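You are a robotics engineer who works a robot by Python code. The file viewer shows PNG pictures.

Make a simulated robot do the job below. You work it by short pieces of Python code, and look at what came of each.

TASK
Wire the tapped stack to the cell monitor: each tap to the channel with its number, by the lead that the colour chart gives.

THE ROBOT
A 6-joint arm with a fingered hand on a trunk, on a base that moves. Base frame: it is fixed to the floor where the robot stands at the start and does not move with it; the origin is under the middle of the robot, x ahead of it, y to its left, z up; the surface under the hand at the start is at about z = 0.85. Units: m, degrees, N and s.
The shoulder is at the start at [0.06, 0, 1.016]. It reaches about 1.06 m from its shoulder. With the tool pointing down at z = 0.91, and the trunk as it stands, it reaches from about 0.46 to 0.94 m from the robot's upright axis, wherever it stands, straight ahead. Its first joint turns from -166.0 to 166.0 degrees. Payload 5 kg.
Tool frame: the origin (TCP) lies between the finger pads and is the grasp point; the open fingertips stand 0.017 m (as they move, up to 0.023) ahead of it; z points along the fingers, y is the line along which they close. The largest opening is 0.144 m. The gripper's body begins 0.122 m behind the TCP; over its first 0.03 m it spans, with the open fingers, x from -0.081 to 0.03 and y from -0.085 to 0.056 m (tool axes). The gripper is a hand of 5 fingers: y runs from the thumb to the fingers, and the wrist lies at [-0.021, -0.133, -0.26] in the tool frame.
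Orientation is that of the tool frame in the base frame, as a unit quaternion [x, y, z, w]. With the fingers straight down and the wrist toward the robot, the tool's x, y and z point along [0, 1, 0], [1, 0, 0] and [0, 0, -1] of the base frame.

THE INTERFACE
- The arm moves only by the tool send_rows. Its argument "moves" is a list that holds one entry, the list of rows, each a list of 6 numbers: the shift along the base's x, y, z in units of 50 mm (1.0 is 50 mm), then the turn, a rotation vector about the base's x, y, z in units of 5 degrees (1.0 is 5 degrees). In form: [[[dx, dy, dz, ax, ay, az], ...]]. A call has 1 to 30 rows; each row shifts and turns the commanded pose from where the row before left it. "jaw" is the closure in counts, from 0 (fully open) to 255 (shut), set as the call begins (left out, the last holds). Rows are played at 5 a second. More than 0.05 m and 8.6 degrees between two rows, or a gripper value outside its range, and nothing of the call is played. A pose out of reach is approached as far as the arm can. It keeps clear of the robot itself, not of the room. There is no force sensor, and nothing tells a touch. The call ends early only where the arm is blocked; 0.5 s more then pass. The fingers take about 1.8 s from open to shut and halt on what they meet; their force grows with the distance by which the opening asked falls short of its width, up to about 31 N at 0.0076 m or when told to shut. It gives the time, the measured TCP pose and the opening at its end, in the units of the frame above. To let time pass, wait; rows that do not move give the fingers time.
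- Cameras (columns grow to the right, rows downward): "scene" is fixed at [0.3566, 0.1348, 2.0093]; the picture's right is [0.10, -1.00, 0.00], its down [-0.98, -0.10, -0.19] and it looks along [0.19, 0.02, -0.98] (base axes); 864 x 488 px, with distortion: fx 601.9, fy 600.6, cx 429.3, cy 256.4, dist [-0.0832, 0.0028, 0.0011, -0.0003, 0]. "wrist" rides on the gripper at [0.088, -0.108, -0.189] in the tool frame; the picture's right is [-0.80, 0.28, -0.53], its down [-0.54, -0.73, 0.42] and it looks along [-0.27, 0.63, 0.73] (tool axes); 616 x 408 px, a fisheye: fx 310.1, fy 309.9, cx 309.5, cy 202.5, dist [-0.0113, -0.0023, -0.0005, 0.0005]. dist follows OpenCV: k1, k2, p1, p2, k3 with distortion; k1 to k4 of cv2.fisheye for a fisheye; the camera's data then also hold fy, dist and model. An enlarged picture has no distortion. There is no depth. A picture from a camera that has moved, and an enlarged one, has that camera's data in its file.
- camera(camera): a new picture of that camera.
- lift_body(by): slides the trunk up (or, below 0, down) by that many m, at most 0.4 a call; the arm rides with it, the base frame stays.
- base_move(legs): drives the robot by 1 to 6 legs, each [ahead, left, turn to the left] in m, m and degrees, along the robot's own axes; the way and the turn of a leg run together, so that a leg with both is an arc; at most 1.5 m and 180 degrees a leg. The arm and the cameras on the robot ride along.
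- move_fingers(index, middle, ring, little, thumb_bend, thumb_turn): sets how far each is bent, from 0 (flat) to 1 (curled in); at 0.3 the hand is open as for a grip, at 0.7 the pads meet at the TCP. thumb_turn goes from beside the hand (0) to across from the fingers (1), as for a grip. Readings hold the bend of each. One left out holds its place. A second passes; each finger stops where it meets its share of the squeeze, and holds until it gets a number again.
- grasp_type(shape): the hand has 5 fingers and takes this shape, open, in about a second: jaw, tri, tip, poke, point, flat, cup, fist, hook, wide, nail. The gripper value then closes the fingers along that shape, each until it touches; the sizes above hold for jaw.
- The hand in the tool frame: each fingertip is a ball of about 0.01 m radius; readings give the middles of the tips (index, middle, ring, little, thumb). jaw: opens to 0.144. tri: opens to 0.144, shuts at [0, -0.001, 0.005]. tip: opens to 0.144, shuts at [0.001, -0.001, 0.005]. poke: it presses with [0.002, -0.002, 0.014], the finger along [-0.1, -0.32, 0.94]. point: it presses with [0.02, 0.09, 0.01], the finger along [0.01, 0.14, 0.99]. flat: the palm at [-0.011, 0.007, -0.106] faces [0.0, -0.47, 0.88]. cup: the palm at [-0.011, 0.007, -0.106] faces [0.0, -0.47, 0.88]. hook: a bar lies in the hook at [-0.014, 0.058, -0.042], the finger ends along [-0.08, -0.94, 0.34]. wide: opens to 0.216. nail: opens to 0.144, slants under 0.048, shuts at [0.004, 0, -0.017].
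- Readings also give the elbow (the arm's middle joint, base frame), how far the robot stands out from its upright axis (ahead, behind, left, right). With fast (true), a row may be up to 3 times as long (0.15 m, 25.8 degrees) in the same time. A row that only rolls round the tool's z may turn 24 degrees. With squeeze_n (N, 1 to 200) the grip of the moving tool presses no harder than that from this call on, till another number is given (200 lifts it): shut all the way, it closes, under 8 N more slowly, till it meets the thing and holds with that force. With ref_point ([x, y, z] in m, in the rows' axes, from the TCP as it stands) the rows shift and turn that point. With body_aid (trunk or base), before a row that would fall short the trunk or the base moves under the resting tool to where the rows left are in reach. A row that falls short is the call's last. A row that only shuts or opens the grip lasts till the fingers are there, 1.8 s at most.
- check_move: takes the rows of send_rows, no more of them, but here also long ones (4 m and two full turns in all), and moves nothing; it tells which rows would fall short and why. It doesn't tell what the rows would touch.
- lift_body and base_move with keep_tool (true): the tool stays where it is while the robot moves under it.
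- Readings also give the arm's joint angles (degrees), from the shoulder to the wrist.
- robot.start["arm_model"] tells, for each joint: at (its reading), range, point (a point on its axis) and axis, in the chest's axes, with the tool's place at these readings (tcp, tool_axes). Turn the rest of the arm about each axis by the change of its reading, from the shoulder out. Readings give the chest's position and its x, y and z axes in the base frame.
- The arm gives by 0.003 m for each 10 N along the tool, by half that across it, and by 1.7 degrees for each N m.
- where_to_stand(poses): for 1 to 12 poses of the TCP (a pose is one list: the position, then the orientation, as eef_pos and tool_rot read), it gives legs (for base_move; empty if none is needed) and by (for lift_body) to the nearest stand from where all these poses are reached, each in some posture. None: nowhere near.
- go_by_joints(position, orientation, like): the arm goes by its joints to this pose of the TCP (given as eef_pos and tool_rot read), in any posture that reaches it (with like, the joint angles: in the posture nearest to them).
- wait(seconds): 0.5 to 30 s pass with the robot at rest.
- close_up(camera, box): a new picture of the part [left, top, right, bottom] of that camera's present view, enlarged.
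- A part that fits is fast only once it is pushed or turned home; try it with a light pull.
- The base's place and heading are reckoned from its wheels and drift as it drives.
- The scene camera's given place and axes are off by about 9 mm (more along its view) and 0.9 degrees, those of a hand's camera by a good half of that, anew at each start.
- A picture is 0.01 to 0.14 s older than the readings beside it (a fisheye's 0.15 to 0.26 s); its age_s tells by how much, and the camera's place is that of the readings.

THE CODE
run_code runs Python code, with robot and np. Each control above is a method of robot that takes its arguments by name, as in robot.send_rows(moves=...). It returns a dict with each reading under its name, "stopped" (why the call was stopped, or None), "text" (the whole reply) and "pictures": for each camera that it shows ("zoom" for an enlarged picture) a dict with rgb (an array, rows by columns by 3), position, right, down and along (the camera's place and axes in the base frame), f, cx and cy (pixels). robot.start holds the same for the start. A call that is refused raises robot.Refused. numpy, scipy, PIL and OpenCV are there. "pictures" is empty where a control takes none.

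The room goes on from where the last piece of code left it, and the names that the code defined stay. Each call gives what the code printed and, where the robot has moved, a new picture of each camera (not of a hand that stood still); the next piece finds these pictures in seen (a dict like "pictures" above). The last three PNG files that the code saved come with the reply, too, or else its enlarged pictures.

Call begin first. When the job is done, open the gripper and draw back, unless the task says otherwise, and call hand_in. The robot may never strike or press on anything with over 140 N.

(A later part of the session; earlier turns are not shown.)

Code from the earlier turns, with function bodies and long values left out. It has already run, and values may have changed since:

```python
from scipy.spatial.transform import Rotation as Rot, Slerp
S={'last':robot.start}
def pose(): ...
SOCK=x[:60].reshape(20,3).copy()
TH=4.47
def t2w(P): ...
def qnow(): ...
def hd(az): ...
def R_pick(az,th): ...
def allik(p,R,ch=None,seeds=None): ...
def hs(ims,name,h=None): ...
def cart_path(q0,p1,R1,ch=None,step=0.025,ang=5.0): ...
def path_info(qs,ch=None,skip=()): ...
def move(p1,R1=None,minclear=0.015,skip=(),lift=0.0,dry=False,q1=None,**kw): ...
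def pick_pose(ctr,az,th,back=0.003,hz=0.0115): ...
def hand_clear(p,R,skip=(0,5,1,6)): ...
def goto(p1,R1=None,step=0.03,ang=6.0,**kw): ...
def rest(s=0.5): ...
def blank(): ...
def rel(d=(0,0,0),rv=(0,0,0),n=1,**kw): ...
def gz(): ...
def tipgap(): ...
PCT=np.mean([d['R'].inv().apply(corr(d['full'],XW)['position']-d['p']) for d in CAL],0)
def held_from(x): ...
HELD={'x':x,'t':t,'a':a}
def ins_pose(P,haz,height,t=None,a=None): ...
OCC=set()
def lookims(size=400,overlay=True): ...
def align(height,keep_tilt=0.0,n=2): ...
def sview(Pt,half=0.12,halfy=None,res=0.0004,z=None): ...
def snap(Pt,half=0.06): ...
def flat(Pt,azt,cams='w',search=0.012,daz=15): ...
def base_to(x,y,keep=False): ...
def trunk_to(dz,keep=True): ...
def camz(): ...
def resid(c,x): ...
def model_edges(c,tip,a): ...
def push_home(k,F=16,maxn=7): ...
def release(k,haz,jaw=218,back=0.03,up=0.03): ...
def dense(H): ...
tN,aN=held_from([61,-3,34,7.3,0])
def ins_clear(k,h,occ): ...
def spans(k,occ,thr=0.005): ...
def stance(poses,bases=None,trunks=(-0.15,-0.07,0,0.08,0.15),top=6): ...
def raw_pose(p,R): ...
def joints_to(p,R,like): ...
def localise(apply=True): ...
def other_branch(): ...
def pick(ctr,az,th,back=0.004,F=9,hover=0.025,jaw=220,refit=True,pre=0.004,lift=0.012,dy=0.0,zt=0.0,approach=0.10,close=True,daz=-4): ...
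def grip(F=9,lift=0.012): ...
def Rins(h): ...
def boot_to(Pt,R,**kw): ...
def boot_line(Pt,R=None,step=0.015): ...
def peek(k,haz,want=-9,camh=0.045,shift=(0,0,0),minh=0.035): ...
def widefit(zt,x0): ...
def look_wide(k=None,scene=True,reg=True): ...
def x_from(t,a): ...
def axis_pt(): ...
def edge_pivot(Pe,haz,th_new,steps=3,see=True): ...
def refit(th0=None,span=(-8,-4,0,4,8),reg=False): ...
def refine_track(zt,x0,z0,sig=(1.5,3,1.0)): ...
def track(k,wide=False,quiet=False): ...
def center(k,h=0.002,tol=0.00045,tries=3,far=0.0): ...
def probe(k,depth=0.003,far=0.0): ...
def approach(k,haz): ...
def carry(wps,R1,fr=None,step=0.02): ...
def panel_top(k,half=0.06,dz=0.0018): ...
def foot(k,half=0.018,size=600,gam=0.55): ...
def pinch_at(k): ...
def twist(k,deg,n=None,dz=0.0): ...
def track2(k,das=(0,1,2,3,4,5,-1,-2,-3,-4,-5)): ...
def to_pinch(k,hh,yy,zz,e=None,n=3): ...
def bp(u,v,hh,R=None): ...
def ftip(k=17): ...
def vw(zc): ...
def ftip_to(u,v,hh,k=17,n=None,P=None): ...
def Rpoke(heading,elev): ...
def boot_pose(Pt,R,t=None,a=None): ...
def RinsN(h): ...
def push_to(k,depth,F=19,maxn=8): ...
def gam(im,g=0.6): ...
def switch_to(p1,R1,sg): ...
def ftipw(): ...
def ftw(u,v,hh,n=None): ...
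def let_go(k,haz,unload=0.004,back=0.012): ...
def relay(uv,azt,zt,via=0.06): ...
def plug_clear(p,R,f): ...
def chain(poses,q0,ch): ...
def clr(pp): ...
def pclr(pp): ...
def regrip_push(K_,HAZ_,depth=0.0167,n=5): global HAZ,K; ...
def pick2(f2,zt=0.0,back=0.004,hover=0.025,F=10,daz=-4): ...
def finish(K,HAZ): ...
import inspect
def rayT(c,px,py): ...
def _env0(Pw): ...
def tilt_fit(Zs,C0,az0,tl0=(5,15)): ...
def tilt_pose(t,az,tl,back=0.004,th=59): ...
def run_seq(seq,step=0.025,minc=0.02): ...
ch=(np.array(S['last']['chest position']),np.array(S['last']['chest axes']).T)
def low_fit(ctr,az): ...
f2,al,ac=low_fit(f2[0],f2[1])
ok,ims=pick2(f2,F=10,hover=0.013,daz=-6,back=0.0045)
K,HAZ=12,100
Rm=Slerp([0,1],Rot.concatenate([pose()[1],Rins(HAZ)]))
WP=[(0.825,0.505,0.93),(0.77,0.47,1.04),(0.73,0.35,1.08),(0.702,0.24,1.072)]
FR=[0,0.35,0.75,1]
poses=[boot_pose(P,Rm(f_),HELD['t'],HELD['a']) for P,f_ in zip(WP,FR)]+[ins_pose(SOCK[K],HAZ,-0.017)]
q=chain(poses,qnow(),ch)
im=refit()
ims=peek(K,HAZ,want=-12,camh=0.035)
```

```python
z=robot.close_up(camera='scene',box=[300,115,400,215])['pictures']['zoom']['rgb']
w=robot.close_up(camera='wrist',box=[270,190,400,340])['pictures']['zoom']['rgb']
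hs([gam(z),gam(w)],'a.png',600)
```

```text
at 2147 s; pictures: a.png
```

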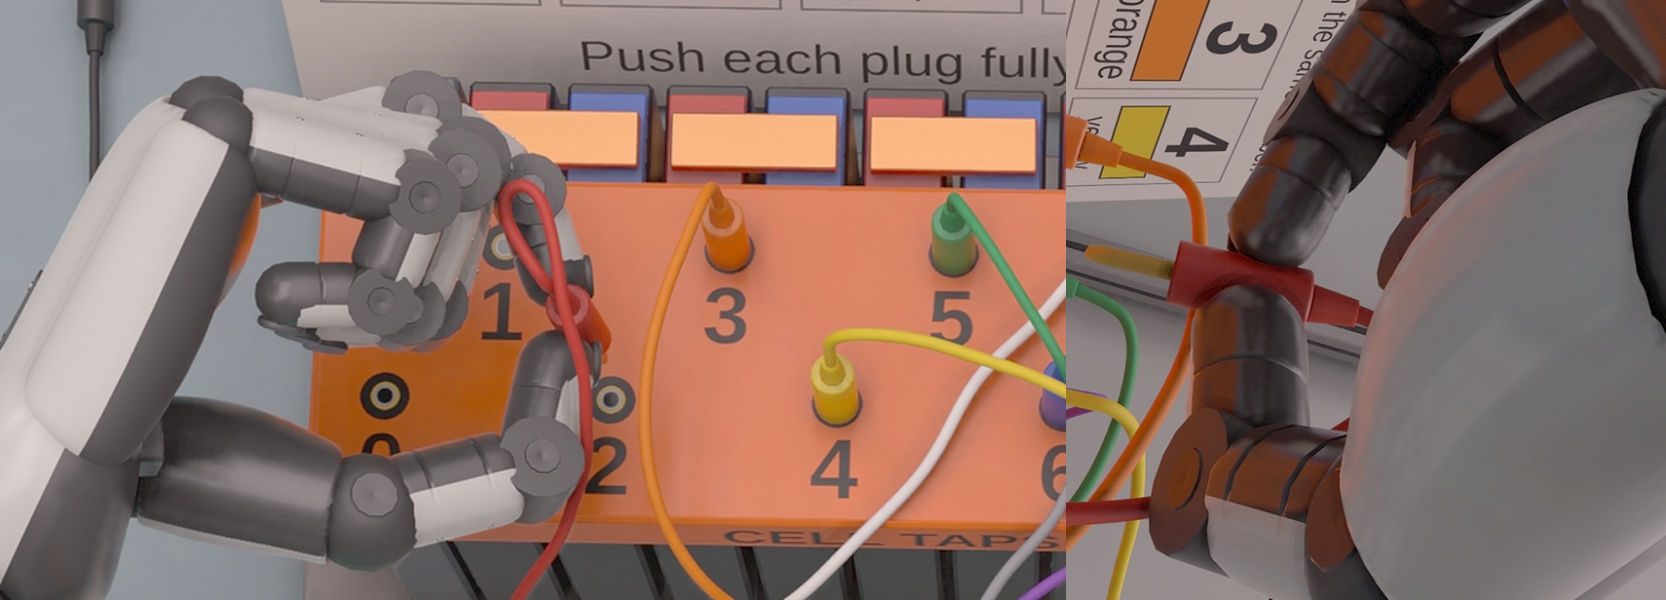

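```python
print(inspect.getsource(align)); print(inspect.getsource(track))
p,R=ins_pose(SOCK[K],HAZ,0.002); print('cam h',(p+R.apply(PCT))[2]-SOCK[K][2], hand_clear(*ins_pose(SOCK[K],HAZ,-0.019)))
approach(K,HAZ); print(center(K)); hs(lookims(360)[:1]+[foot(K,half=0.04)],'a.png',360)
```

```text
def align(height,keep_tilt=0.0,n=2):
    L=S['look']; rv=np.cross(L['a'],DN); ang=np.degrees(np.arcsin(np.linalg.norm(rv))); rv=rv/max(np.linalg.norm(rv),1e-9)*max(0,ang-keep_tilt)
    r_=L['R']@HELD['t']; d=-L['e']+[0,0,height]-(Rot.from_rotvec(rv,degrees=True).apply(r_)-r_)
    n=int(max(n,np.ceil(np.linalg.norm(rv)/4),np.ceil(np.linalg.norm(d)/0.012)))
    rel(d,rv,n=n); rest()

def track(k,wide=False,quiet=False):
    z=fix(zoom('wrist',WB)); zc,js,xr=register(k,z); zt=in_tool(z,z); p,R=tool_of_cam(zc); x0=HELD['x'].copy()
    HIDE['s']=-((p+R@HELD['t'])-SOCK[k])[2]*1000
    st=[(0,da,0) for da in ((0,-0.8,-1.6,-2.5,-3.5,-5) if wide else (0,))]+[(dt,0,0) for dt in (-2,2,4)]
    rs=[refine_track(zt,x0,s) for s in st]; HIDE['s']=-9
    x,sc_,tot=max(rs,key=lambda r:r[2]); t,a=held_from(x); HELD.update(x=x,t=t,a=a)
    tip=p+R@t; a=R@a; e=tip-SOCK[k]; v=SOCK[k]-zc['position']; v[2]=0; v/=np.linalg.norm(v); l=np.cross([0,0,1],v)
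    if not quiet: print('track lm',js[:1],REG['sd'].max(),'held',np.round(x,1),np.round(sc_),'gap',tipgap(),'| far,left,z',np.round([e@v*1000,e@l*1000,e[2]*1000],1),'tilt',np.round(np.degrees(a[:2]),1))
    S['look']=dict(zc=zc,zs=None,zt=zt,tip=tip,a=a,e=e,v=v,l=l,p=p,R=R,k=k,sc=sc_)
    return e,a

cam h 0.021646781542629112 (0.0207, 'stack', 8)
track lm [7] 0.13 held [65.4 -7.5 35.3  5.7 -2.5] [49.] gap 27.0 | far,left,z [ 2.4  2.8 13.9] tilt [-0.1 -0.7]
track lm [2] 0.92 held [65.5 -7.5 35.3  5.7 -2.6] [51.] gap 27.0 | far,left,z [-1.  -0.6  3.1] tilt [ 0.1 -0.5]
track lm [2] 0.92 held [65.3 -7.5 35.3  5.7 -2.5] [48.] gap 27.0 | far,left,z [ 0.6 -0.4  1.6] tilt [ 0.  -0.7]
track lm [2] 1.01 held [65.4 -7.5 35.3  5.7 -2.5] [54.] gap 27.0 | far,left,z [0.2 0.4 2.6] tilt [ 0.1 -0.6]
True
at 2152 s; pictures: scene, wrist, a.png
```

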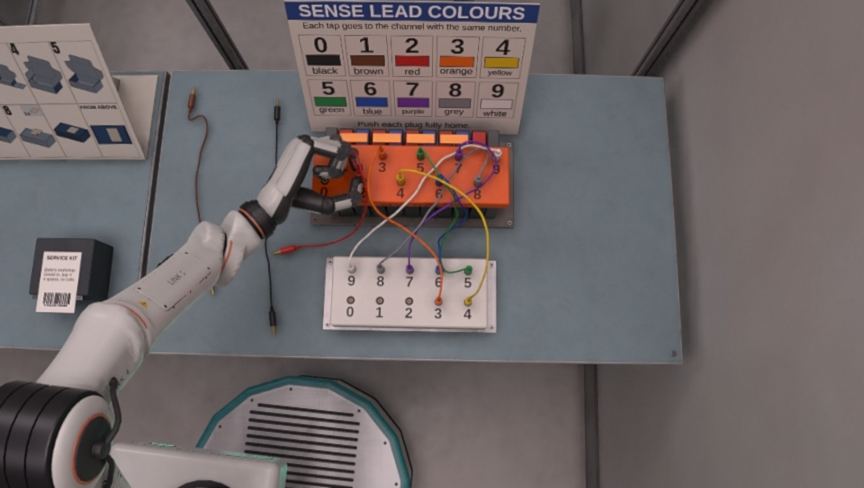

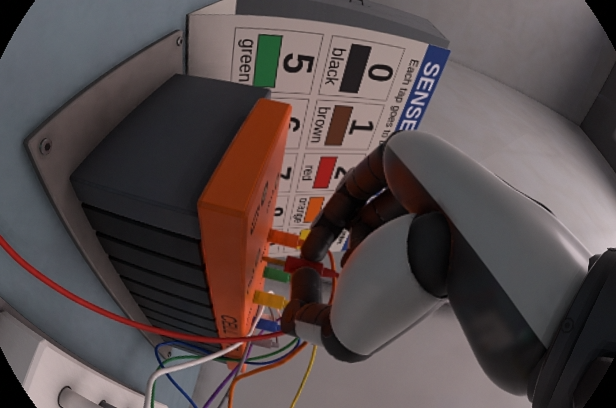

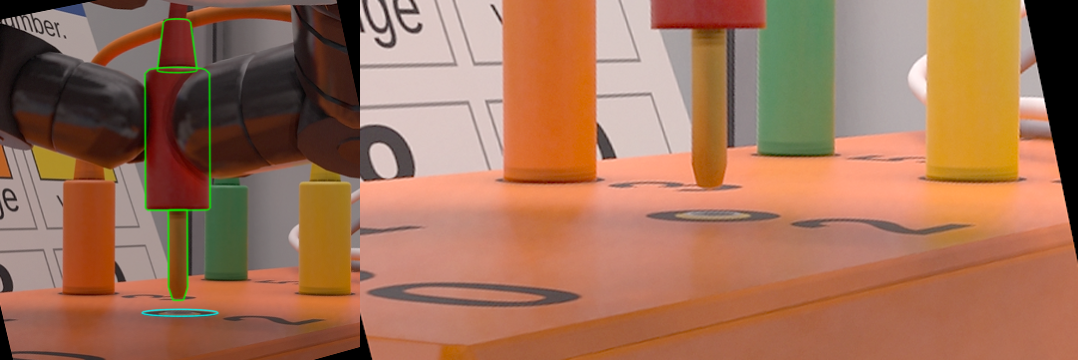

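```python
def tilt_about_tip(deg):
    p,R=pose(); c=p+R.apply(HELD['t']); Q=Rot.from_rotvec(R.apply([0,1,0])*deg,degrees=True); p2=c+Q.apply(p-c)
    print('cam dz',round(float(((p2+(Q*R).apply(PCT))-(p+R.apply(PCT)))[2]),4)); return p2-p,Q.as_rotvec(degrees=True)
d,rv=tilt_about_tip(3.0)
rel(d,rv,n=2); rest(); track(K); print(center(K,tries=4)); hs(lookims(360)[:1]+[foot(K,half=0.03)],'a.png',360)
```

```text
cam dz 0.0107
track lm [5] 0.14 held [65.4 -7.5 35.3  5.7 -2.5] [49.] gap 27.0 | far,left,z [-0.  -0.2  2.2] tilt [-1.   2.4]
True
at 2153 s; pictures: scene, wrist, a.png
```

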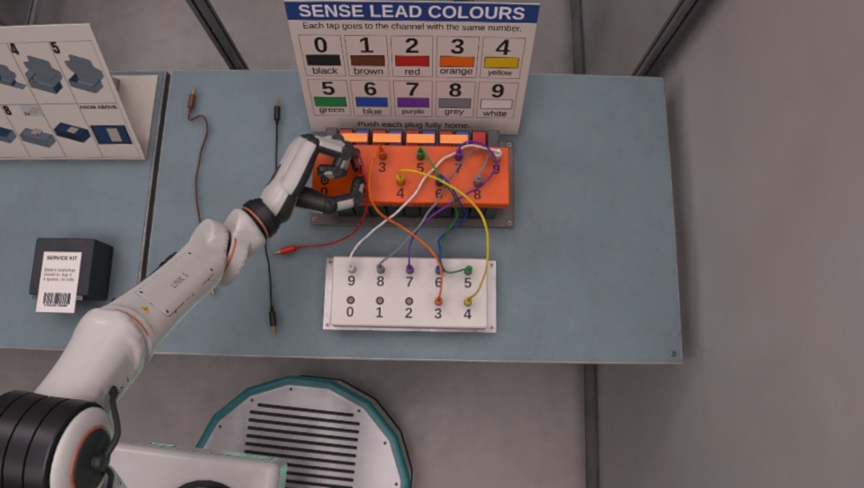

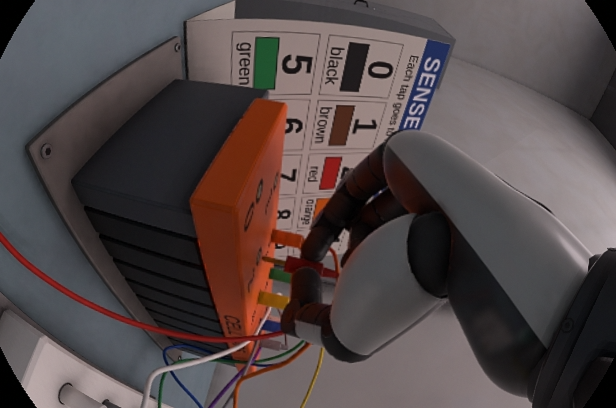

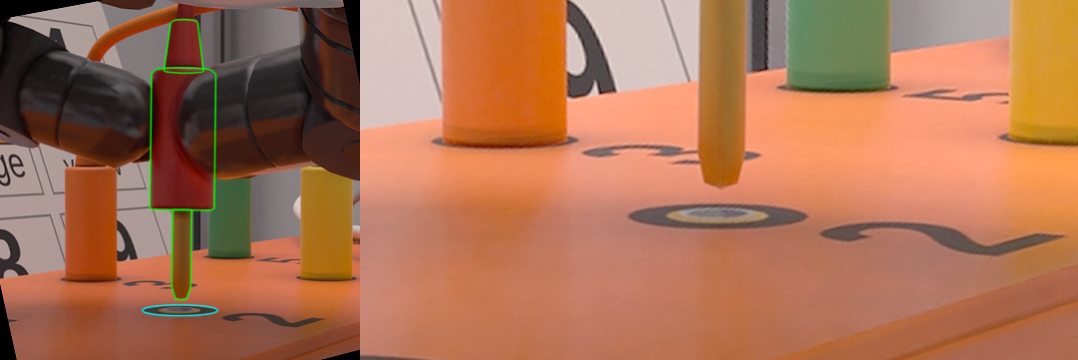

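```python
ok=probe(K); ims=[foot(K,half=0.03)]
if ok:
    a=S['look']['a']; rel([a[0]*0.033,a[1]*0.033,-0.002],n=2); rest(); track(K,True)
    z=push_to(K,0.0168,maxn=10); ok=z<-0.0168
    if ok: rel([0,0,-0.003],n=2); rest(); track(K,True)
    ims.append(foot(K,half=0.03))
print(ok); hs(ims,'a.png',330)
```

```text
track lm [4] 0.14 held [65.1 -7.7 35.3  5.7 -2.6] [47.] gap 27.0 | far,left,z [ 0.3  0.2 -2.9] tilt [-1.   2.1]
probe True
track lm [4] 0.14 held [63.5 -8.3 35.3  5.7 -2.7] [43.] gap 27.0 | far,left,z [-0.1  0.1 -4.6] tilt [-1.4  0.4]
track lm [2] 1.24 held [63.7 -8.3 35.5  5.7 -2.3] [43.] gap 26.5 | far,left,z [-1.4 -0.1 -9.1] tilt [-1.4  0.8]
track lm [2] 1.17 held [62.6 -8.8 35.7  5.7 -2. ] [39.] gap 26.5 | far,left,z [ -0.8  -0.2 -11.6] tilt [-1.6 -0.4]
track lm [1] 1.04 held [62.9 -8.6 35.7  5.7 -2. ] [38.] gap 26.5 | far,left,z [ -0.6  -0.1 -13.2] tilt [-1.4 -0. ]
track lm [1] 0.93 held [63.1 -8.6 35.2  5.7 -1.9] [34.] gap 26.5 | far,left,z [ -1.6  -0.2 -14.1] tilt [-1.4  0.1]
track lm [] 1.2 held [63.7 -8.3 35.5  5.7 -2. ] [31.] gap 26.2 | far,left,z [ -1.   -1.4 -19.5] tilt [-1.2  0.8]
track lm [] 1.2 held [63.6 -8.3 35.1  5.7 -2.2] [29.] gap 25.2 | far,left,z [ -1.   -1.4 -19.5] tilt [-1.1  0.8]
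True
at 2164 s; pictures: scene, wrist, a.png
```

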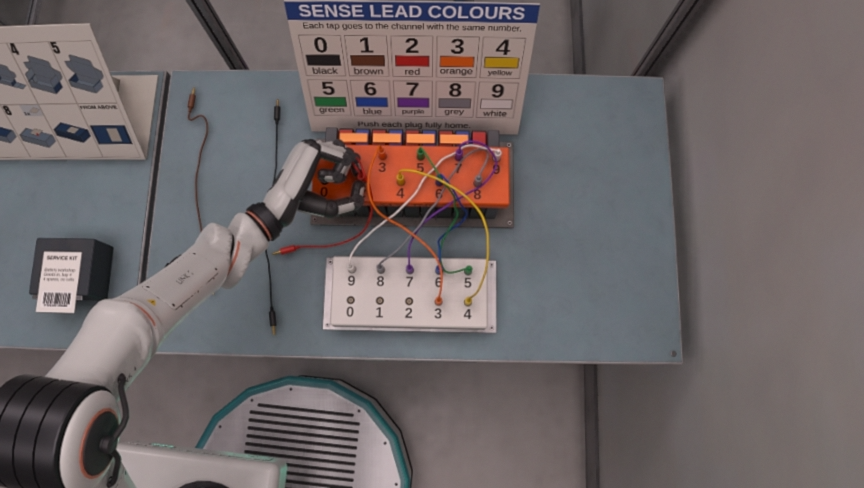

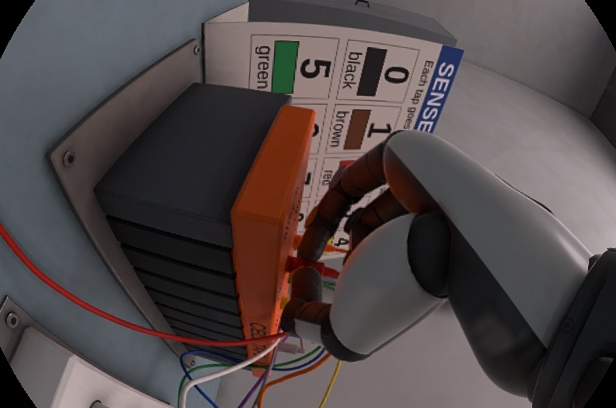

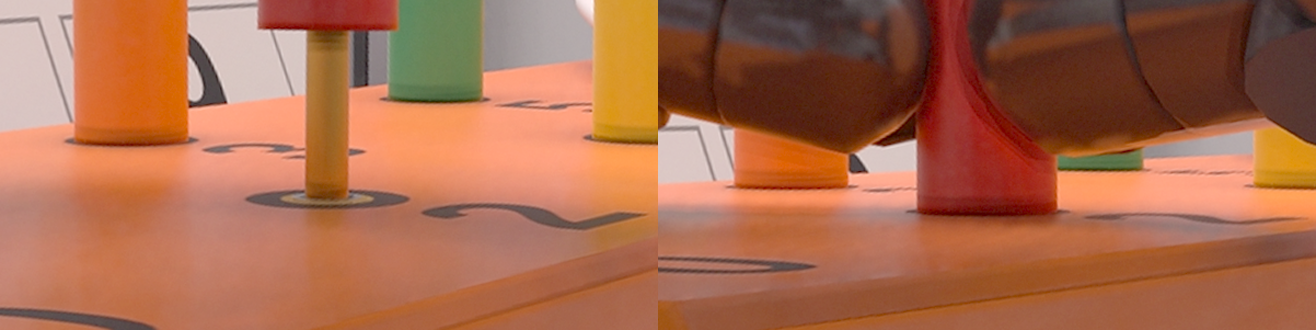

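```python
ims=let_go(K,HAZ,unload=0.005,back=0.016); hs(ims,'a.png',300); print(OCC)
```

```text
seat view 12 [4, 4] [2.2 1.  0. ]
{3, 4, 5, 6, 7, 8, 9, 12, 13, 14, 15, 16, 17, 18, 19}
at 2169 s; pictures: scene, wrist, a.png
```

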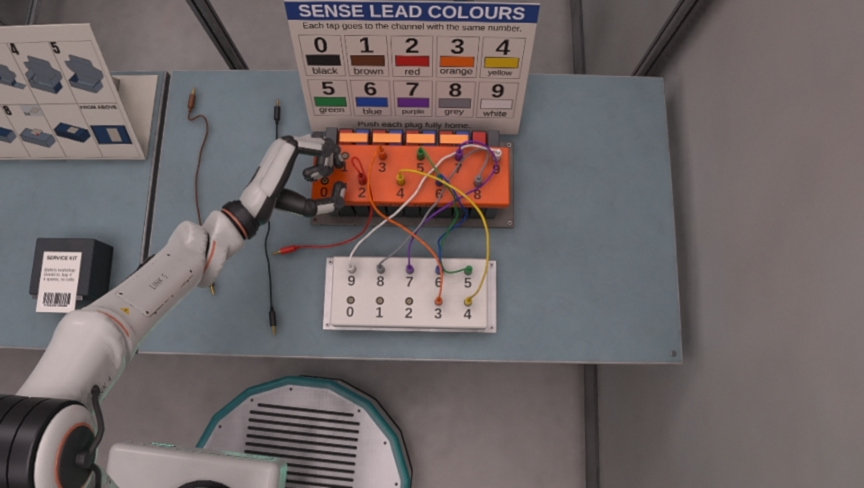

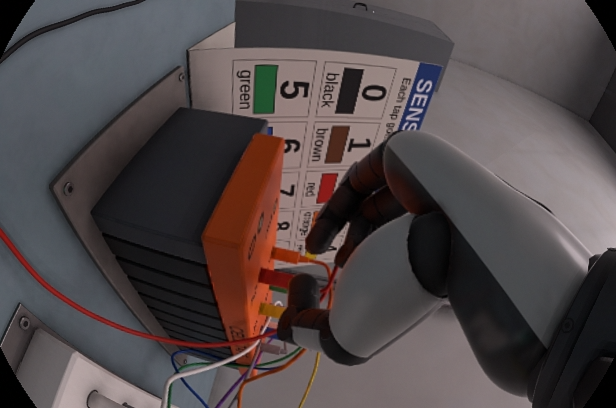

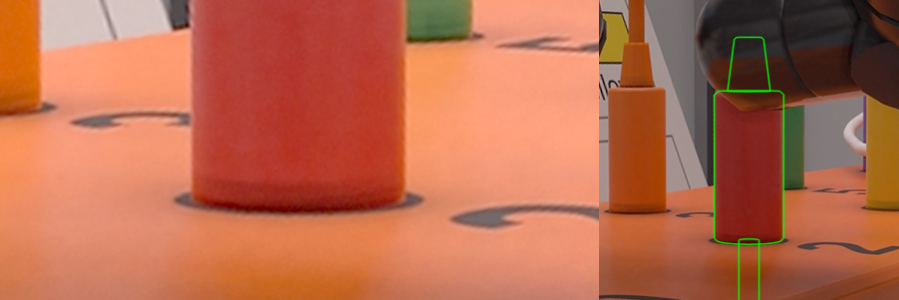

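```python
rel([0,0.02,0.07],n=3); rest()
move(t2w([0.55,0.52,1.16]),R_pick(-10,59)); rest(); localise()
f=flat((0.605,0.39),108,'s'); fw=flat((0.605,0.39),108,'w')
for th in (59,70,80,90,100):
    for daz in (-4,-20):
        p2=pick_pose(f[0],f[1]+daz,th,0.002,0.0095); print(th,daz,clr(p2),pclr(p2),clr((p2[0]+[0,0,0.05],p2[1])))
hs([f[3],fw[3],sview((0.60,0.40),half=0.16,halfy=0.16,res=0.0007)],'a.png',450)
```

```text
localise n 3 shift mm [1.3 1.  0.7] deg [-0.02  0.02  0.2 ] rms 0.39
flat s [0.6001 0.3913] az_t 106.5 score 9.8
flat w [0.6002 0.3917] az_t 106.5 score 10.8
59 -4 {'mon': 0.0309, 'stack': -0.0114} (0.0054, 'plug9') {'mon': 0.0387, 'stack': -0.0114}
59 -20 {'mon': 0.0135, 'stack': 0.0098} (-0.0022, 'plug9') {'mon': 0.0255, 'stack': 0.0098}
70 -4 {'mon': 0.0322, 'stack': -0.005} (0.0305, 'plug9') {'mon': 0.0487, 'stack': -0.0026}
70 -20 {'mon': 0.0168, 'stack': 0.009} (0.0204, 'plug9') {'mon': 0.0388, 'stack': 0.0103}
80 -4 {'mon': 0.0348, 'stack': 0.0044} (0.0531, 'plug9') {'mon': 0.0594, 'stack': 0.008}
80 -20 {'mon': 0.0221, 'stack': 0.0103} (0.0436, 'plug9') {'mon': 0.0519, 'stack': 0.0156}
90 -4 {'mon': 0.041, 'stack': 0.0081} (0.0699, 'plug9') {'mon': 0.0706, 'stack': 0.015}
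90 -20 {'mon': 0.0316, 'stack': 0.0182} (0.0643, 'plug9') {'mon': 0.065, 'stack': 0.0262}
100 -4 {'mon': 0.0502, 'stack': 0.0183} (0.0803, 'plug9') {'mon': 0.0769, 'stack': 0.0201}
100 -20 {'mon': 0.0437, 'stack': 0.027} (0.0742, 'plug9') {'mon': 0.0779, 'stack': 0.0317}
at 2177 s; pictures: scene, wrist, a.png
```

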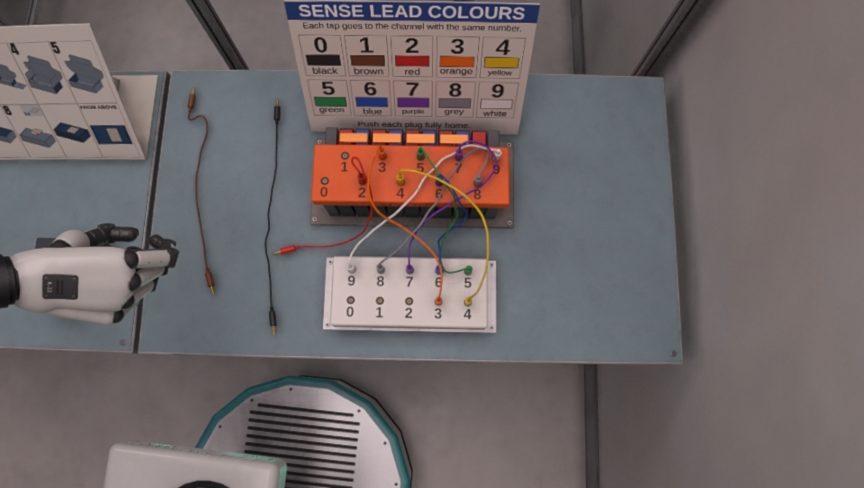

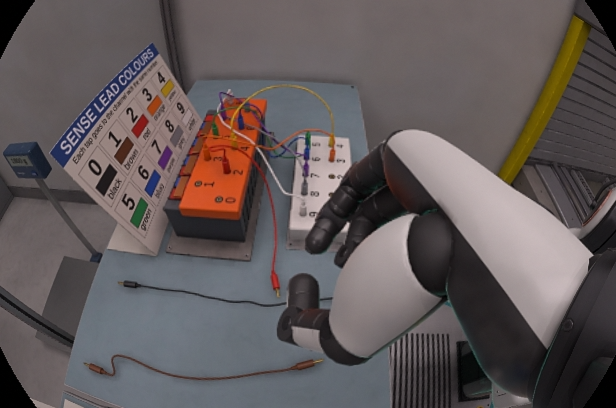

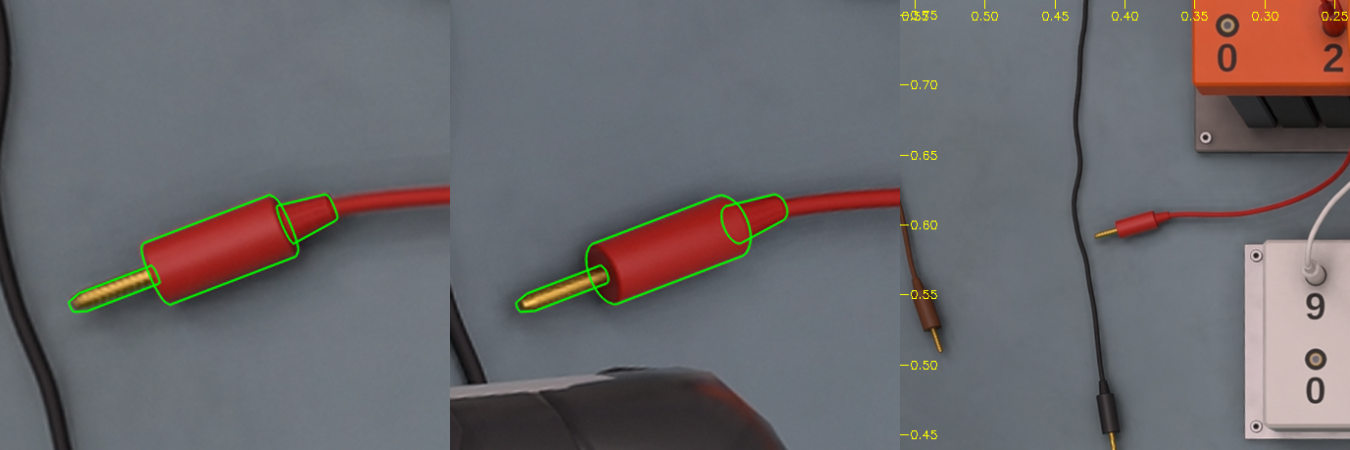

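```python
pv=pick_pose(fw[0],fw[1]-14,95,0.002,0.0095); print(clr(pv))
pl=pick_pose(t2w([0.595,0.48,0]),106+TH-4,59,0.004,0.0095)
cp=S['last']['chest position']; B=[(round(cp[0],3),round(cp[1],3))]; print(cp)
for h in (140,150):
    print(h,ins_clear(2,h,OCC)); o=stance([pv,pl,ins_pose(SOCK[2],h,0.0,tN,aN)],bases=B+[(-0.08,0.47),(-0.08,0.35)],top=8,trunks=(-0.07,0,0.06,0.14))
blank()
```

```text
{'mon': 0.0399, 'stack': 0.02}
[0.0026 0.4799 1.1553]
140 0.02119149176661111
(357, (np.float64(0.003), np.float64(0.48)), -0.07, [[10, -4, 128, -156, -23, 153], [19, 9, 121, -102, -59, 129], [57, -9, 140, -70, -62, 1]])
(427, (np.float64(0.003), np.float64(0.48)), -0.07, [[10, -4, 128, 12, 23, -39], [19, 9, 121, 46, 59, -82], [57, -9, 140, 77, 62, 148]])
(479, (-0.08, 0.47), -0.07, [[7, 9, 114, 6, 25, -31], [15, 19, 107, 45, 58, -76], [45, -2, 133, 89, 51, 149]])
150 0.026208221133342466
(361, (np.float64(0.003), np.float64(0.48)), -0.07, [[10, -4, 128, -156, -23, 153], [19, 9, 121, -102, -59, 129], [61, -3, 134, -74, -75, 5]])
(423, (np.float64(0.003), np.float64(0.48)), -0.07, [[10, -4, 128, 12, 23, -39], [19, 9, 121, 46, 59, -82], [61, -3, 134, 64, 75, 144]])
(463, (-0.08, 0.47), -0.07, [[7, 9, 114, 6, 25, -31], [15, 19, 107, 45, 58, -76], [49, 3, 128, 74, 64, 148]])
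(506, (-0.08, 0.35), -0.07, [[-8, 9, 113, -19, 25, 4], [1, 17, 110, 53, 46, -66], [35, -10, 141, 89, 51, 149]])
at 2177 s; pictures: z.png
```

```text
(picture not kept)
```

```python
ch1=(np.array([cp[0],cp[1],1.016-0.13]),np.array(S['last']['chest axes']).T)
print([np.round(q) for q in allik(pv[0],pv[1],ch1)])
move(t2w([0.60,0.48,1.12]),R_pick(50,80)); rest()
trunk_to(-0.13,keep=True); rest(); print(qnow())
print(move(pv[0]+[0,0,0.16],pv[1],dry=True)); move(pv[0]+[0,0,0.16],pv[1]); print(path_info(cart_path(qnow(),pv[0]+[0,0,0.03],pv[1])))
move(pv[0]+[0,0,0.035],pv[1],minclear=0.008); rest(); f2=flat((0.60,0.3915),106.5,'w'); hs([f2[3]],'a.png',330); print(qnow())
```

```text
[array([ 10.,  -8.,   0., 123.,   4.,  34., -36.]), array([  10.,   -8.,    0.,  123., -159.,  -34.,  161.])]
[-12.7 -10.9   0.   87.9 -49.9  87.4  31.7]
{'n': 10, 'clear': (0.0741, 'stack', 1), 'margin': 43.6, 'q6': 60.0, 'end': [10, -11, 103, -8, 60, -37]}
{'n': 6, 'clear': (0.0216, 'stack', 16), 'margin': 27.4, 'q6': 38.5, 'end': [10, -9, 120, 1, 39, -35]}
flat w [0.6012 0.3917] az_t 106.5 score 9.6
[  9.8  -9.7   0.  119.2   0.5  39.5 -35.1]
at 2190 s; pictures: scene, wrist, a.png
```

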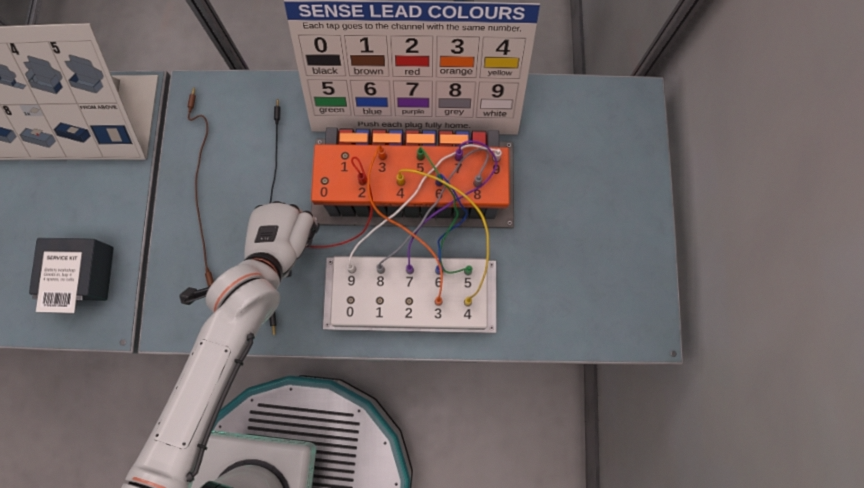

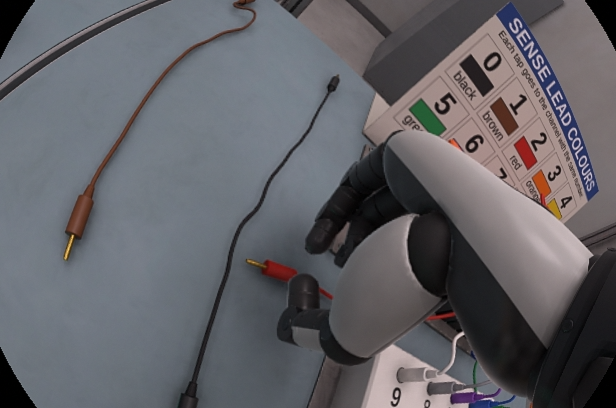

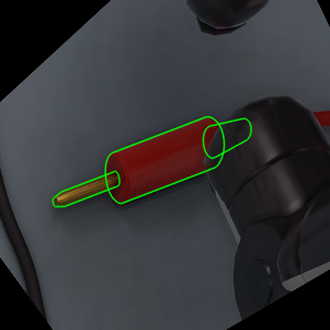

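```python
ims=pick(f2[0],f2[1],95,back=0.0,approach=0,refit=False,daz=-12,jaw=None,hover=0.025,lift=0.02,F=9)
p1,R1=pick_pose(t2w([0.592,0.482,0]),106+TH-4,92,0.0,0.0105)
goto(p1+[0,0,0.02],R1,step=0.01,ang=3); rest(); print(tipgap())
hs([ims[-1],gz()['rgb'],sview((0.68,0.3),half=0.12,halfy=0.12,res=0.0006,z=0.98)],'a.png',400)
```

```text
down [ 2.2 -0.9 -0.2]
grip gap 28.3 28.3 z [ 1.5 -0.6 20.1]
28.3
at 2201 s; pictures: scene, wrist, a.png
```

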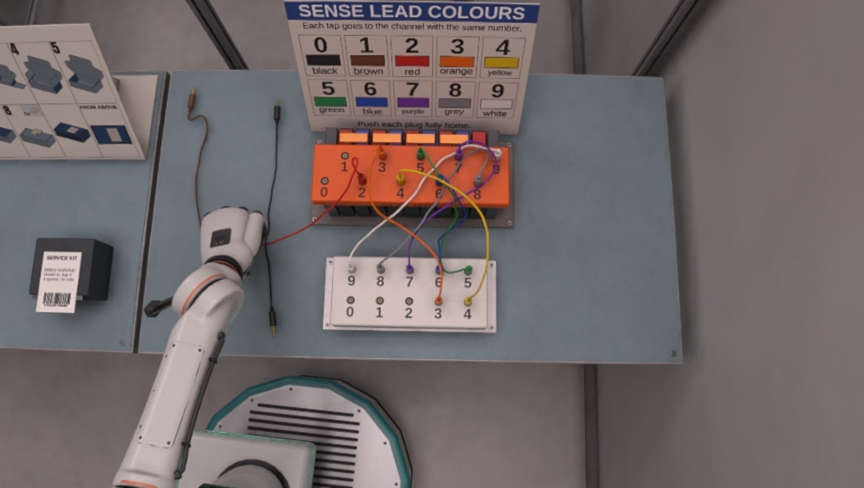

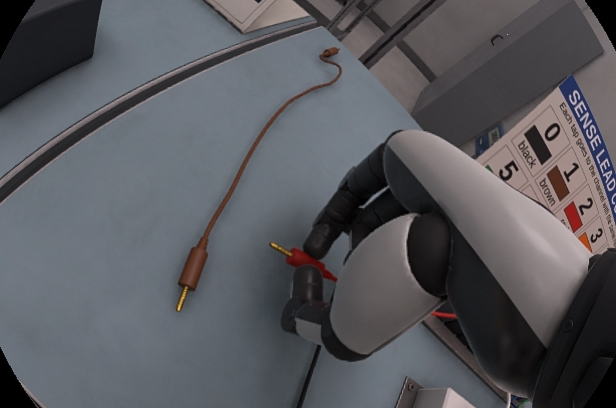

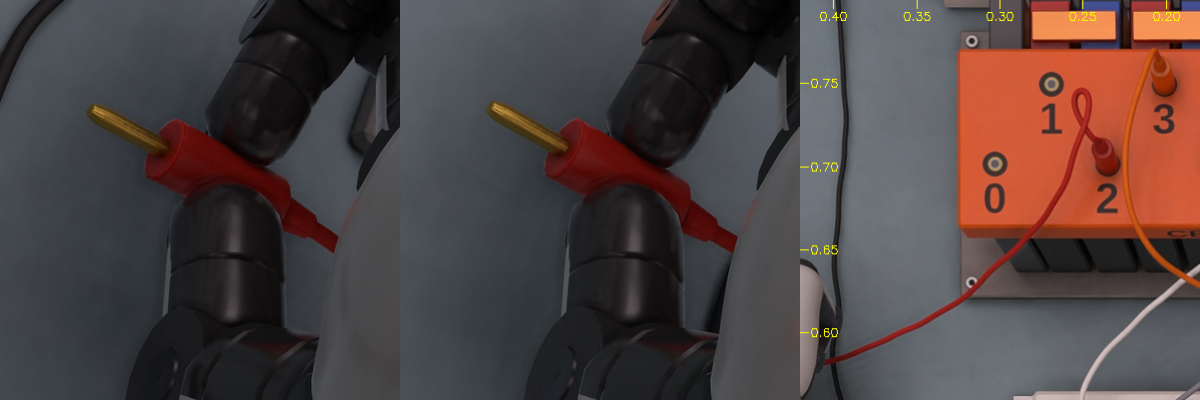

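```python
pc,Rc,_=camz(); rel(p1-pc+[0,0,-0.001],n=5); rest()
rel(jaw=220,squeeze_n=9); rest(); rel([0,0,0.03],n=3); rest()
f2=flat((0.592,0.482),106,'w',daz=25); hs([f2[3],snap((0.59,0.46),0.07)],'a.png',400)
pp=pick_pose(f2[0],f2[1]-4,59,0.004,0.0095); print(clr(pp),pclr(pp))
```

```text
flat w [0.5928 0.4845] az_t 108.5 score 8.9
{'mon': 0.0641, 'stack': 0.0361} (0.064, 'plug9')
at 2207 s; pictures: scene, wrist, a.png
```

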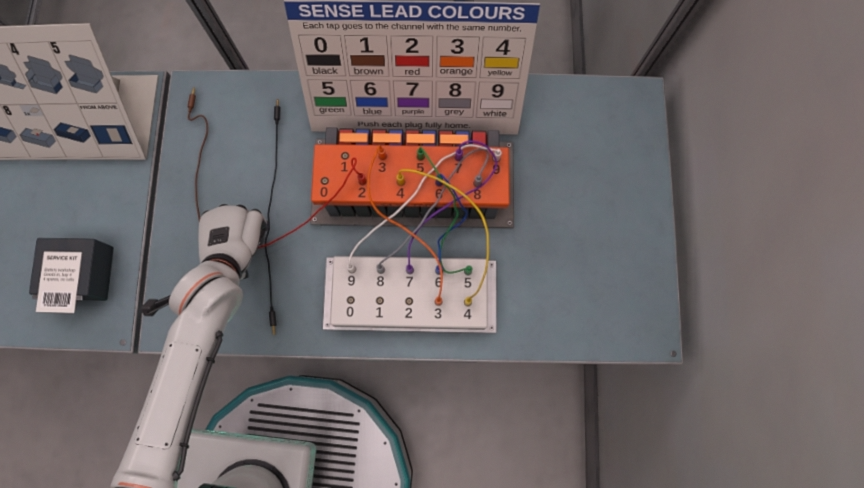

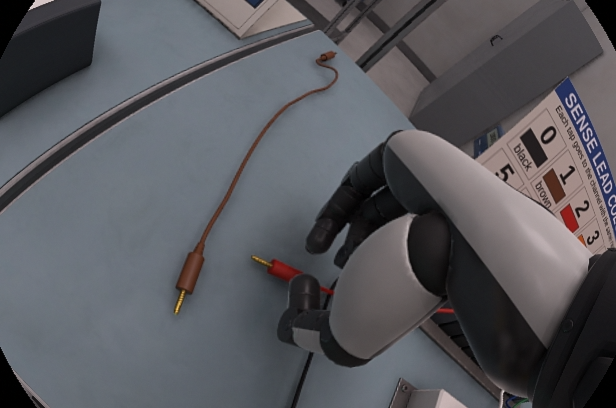

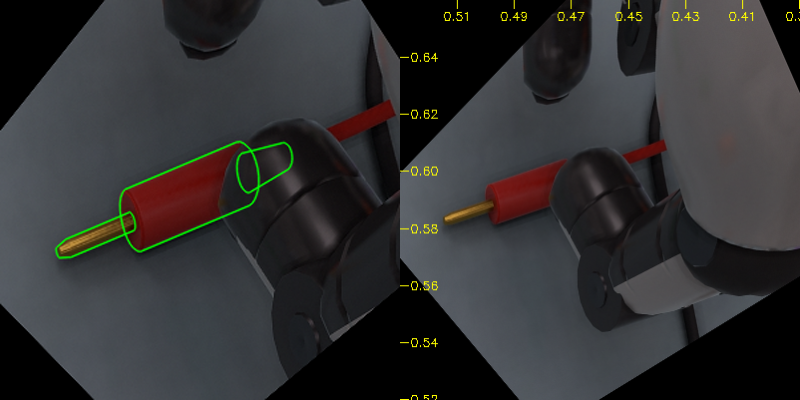

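```python
rel([0,0,0.12],n=4); rest(); trunk_to(0.06,keep=False); rest(); print(pose()[0],qnow())
base_to(-0.06,0.47); rest()
ch=(np.array(S['last']['chest position']),np.array(S['last']['chest axes']).T)
switch_to(t2w([0.60,0.42,1.22]),R_pick(112,66),-1); rest()
HELD['x']=np.array([58,-4,35.5,7,0.]); HELD['t'],HELD['a']=held_from(HELD['x'])
K,HAZ=2,148
Rm=Slerp([0,1],Rot.concatenate([pp[1],Rins(HAZ)]))
WP=[(0.595,0.45,0.91),(0.575,0.39,1.0),(0.55,0.27,1.045),(0.495,0.155,1.01)]; FR=[0,0.25,0.7,1]
poses=[(pp[0]+[0,0,0.15],pp[1]),(pp[0]+[0,0,0.03],pp[1]),pp]+[boot_pose(P,Rm(f_),HELD['t'],HELD['a']) for P,f_ in zip(WP,FR)]+[ins_pose(SOCK[K],HAZ,-0.017)]
chain(poses,qnow(),ch); blank()
```

```text
[0.555  0.5225 1.1848] [  1.3 -13.4   0.  106.5  -4.3  59.9 -38.6]
base [-0.061  0.47   1.075]
[  1.3 -13.4   0.  106.5  -4.3  59.9 -38.6] [array([  19.2237,   11.3036,    0.    ,   79.3231, -111.9857,  -90.1639,  167.9562])]
sweep (0.2527, 'plug12', 14)
joints [19.4, 11.0, 0.0, 79.6, -111.6, -90.5, 167.7]
   {'n': 10, 'clear': (0.0828, 'stack', 16), 'margin': 7.3, 'q6': 61.3, 'end': [15, 16, 109, -105, -61, 137]}
   {'n': 5, 'clear': (0.0361, 'stack', 18), 'margin': 34.9, 'q6': 53.5, 'end': [15, 27, 112, -95, -54, 117]}
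   {'n': 2, 'clear': (0.007, 'table', 12), 'margin': 34.9, 'q6': 52.3, 'end': [15, 31, 112, -93, -52, 112]}
   {'n': 3, 'clear': (0.0255, 'table', 12), 'margin': 34.8, 'q6': 53.3, 'end': [16, 24, 112, -98, -56, 121]}
   {'n': 5, 'clear': (0.0342, 'stack', 16), 'margin': 29.8, 'q6': 51.4, 'end': [20, 8, 117, -108, -51, 109]}
   {'n': 9, 'clear': (0.0811, 'stack', 12), 'margin': 19.0, 'q6': 43.6, 'end': [31, -3, 128, -92, -44, 48]}
   {'n': 6, 'clear': (0.0805, 'plug8', 2), 'margin': 13.8, 'q6': 45.8, 'end': [51, 7, 133, -66, -65, -5]}
   {'n': 4, 'clear': (0.0253, 'mon', 2), 'margin': 14.0, 'q6': 65.1, 'end': [51, 19, 132, -58, -67, -18]}
at 2221 s; pictures: scene, wrist, z.png
```

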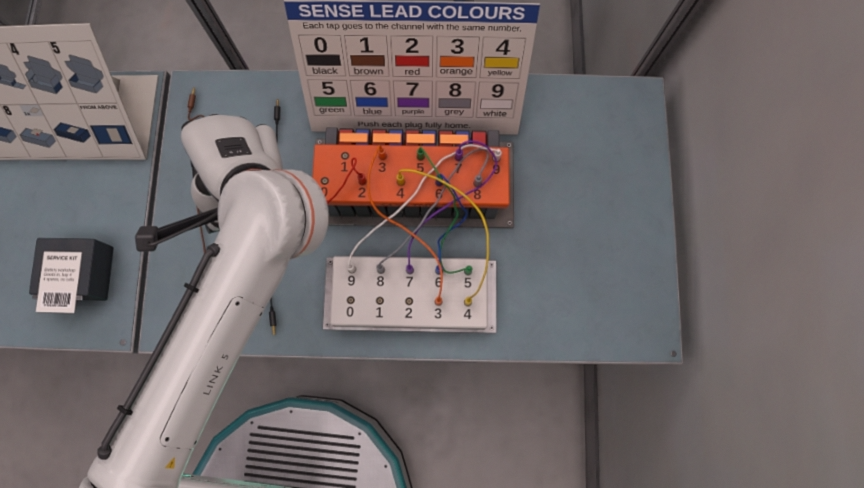

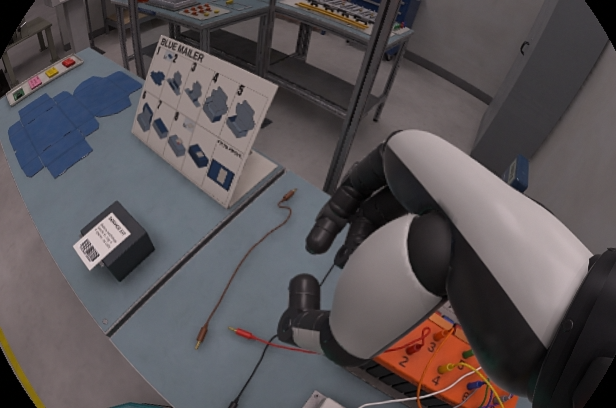

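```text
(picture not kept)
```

```python
move(*poses[0]); move(pp[0]+[0,0,0.035],pp[1],minclear=0.005); rest(); f2=flat((0.593,0.4845),108,'w')
ims=pick(f2[0],f2[1],59,back=0.007,approach=0,refit=False,hover=0.025,close=False,jaw=None,daz=-4)
f3,al,ac=low_fit(f2[0],f2[1]); hs([f2[3],f3[3]]+ims,'a.png',330)
```

```text
flat w [0.5919 0.4843] az_t 109.0 score 8.7
down [0.9 0.3 0.5]
plug centre ahead of pinch 5.1 left 5.0 az_t 110.0 score 11.0 tip h 10.7
at 2229 s; pictures: scene, wrist, a.png
```

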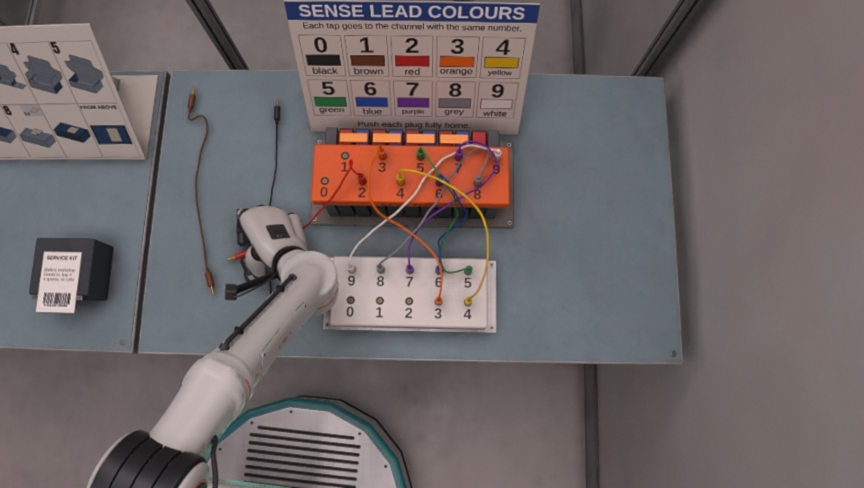

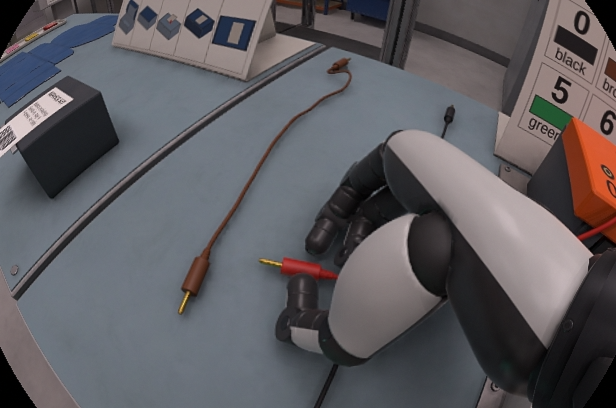

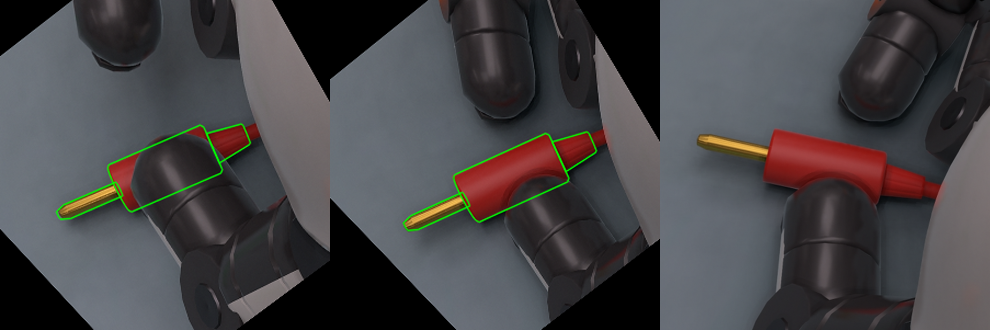

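```python
rel([0,0,0.002]); rel(hd(f3[1]+90)*0.003); rel([0,0,-0.0025]); rest(); f3,al,ac=low_fit(f3[0],f3[1])
ims=grip(10); print(HELD['x']); hs([f3[3]]+ims,'a.png',330)
```

```text
plug centre ahead of pinch 4.6 left 4.0 az_t 110.5 score 11.0 tip h 10.8
grip gap 27.6 27.8 z [-1.1 -1.3 10.5]
look lm []  d [0. 0. 0.] held [58.4 -6.9 37.4  6.8 -1.9] [69.] gap 27.8
[58.426  -6.8522 37.3987  6.8024 -1.9356]
at 2235 s; pictures: scene, wrist, a.png
```

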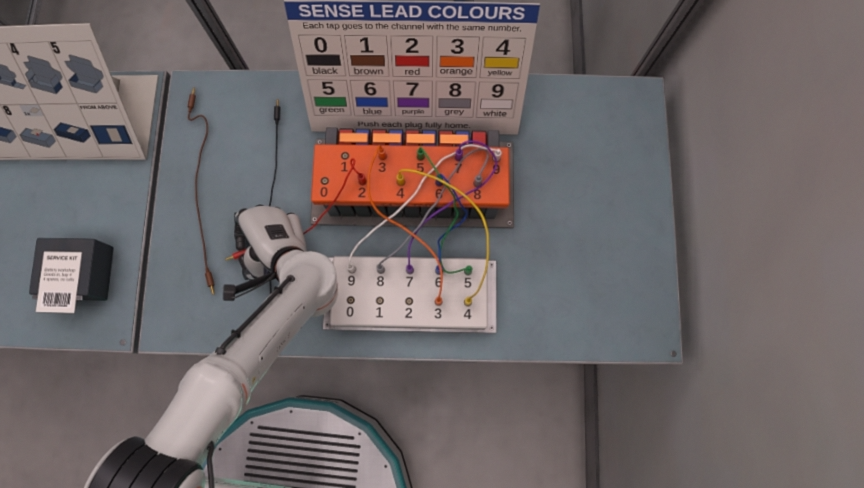

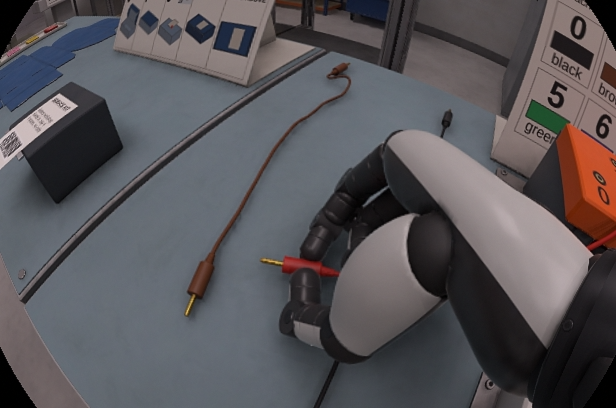

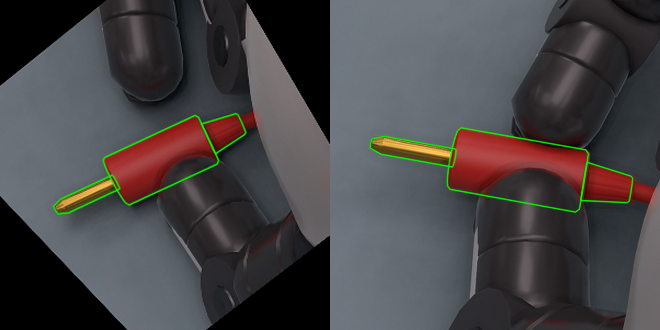

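```python
WP=[(0.595,0.45,0.91),(0.575,0.39,1.0),(0.55,0.27,1.05),(0.49,0.09,1.04),(0.495,0.15,1.01)]; FR=[0,0.25,0.7,1,1]
carry(WP,Rins(HAZ),fr=FR,step=0.025); rest()
im=refit(); print(tipgap(),qnow()); hs([im,sview((0.62,0.22),half=0.2,halfy=0.22,res=0.0008)],'a.png',500)
```

```text
refit [([59.6, -6.1, 37.2, 6.8, -2.1], 55), ([59.2, -5.8, 37.2, 6.8, -2.1], 55), ([59.2, -5.8, 37.2, 6.8, -2.1], 54), ([59.2, -5.8, 37.2, 6.8, -2.1], 54)]
27.0 [ 52.5   9.3   0.  132.  -63.9 -69.   -4.1]
at 2244 s; pictures: scene, wrist, a.png
```

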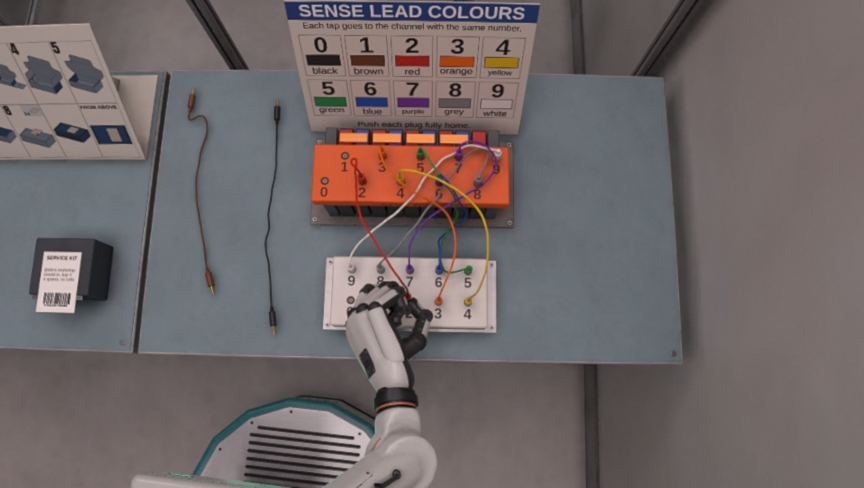

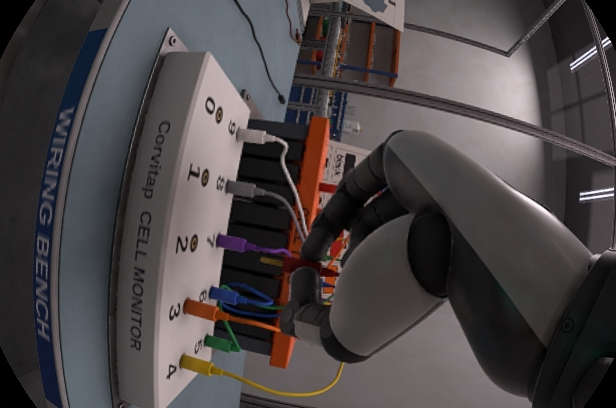

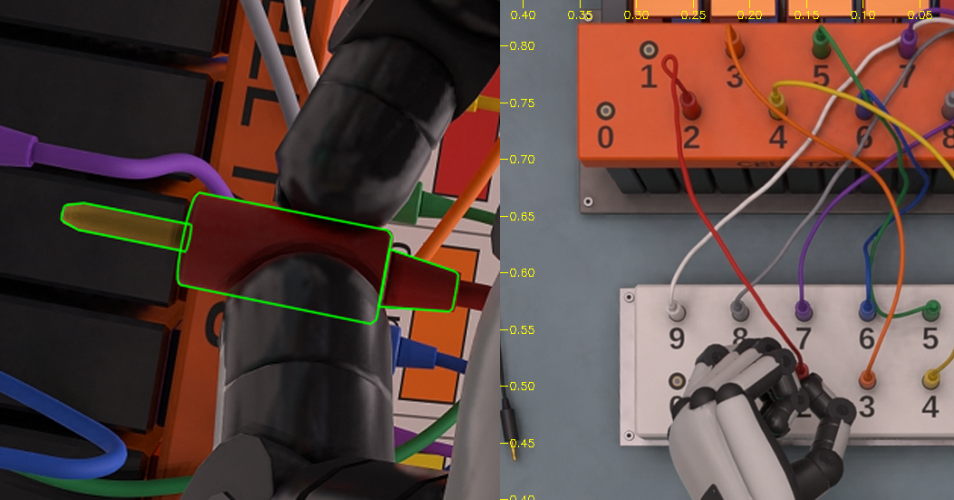

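```python
ims=peek(K,HAZ,want=-17,camh=0.03); hs(ims+lookims(360,False)[1:],'a.png',400); print(HELD['x'],qnow())
```

```text
peek ang -22 up 0.029 [-16.8  -1. ]
look lm [11] [0.09 0.04 0.02] d [-0.1  0.3 -0. ] held [61.4 -7.3 36.9  6.3 -2.8] [63. 46.] gap 27.5
[([61.4, -7.3, 36.9, 6.3, -2.8], 155), ([61.4, -7.4, 36.9, 6.3, -2.8], 155), ([61.4, -7.4, 36.9, 6.3, -2.8], 155), ([61.4, -7.3, 36.9, 6.3, -2.8], 155)]
[61.3661 -7.3467 36.8895  6.3106 -2.8104] [ 52.1  16.1   0.  140.7 -34.2 -89.  -33.9]
at 2246 s; pictures: scene, wrist, a.png
```

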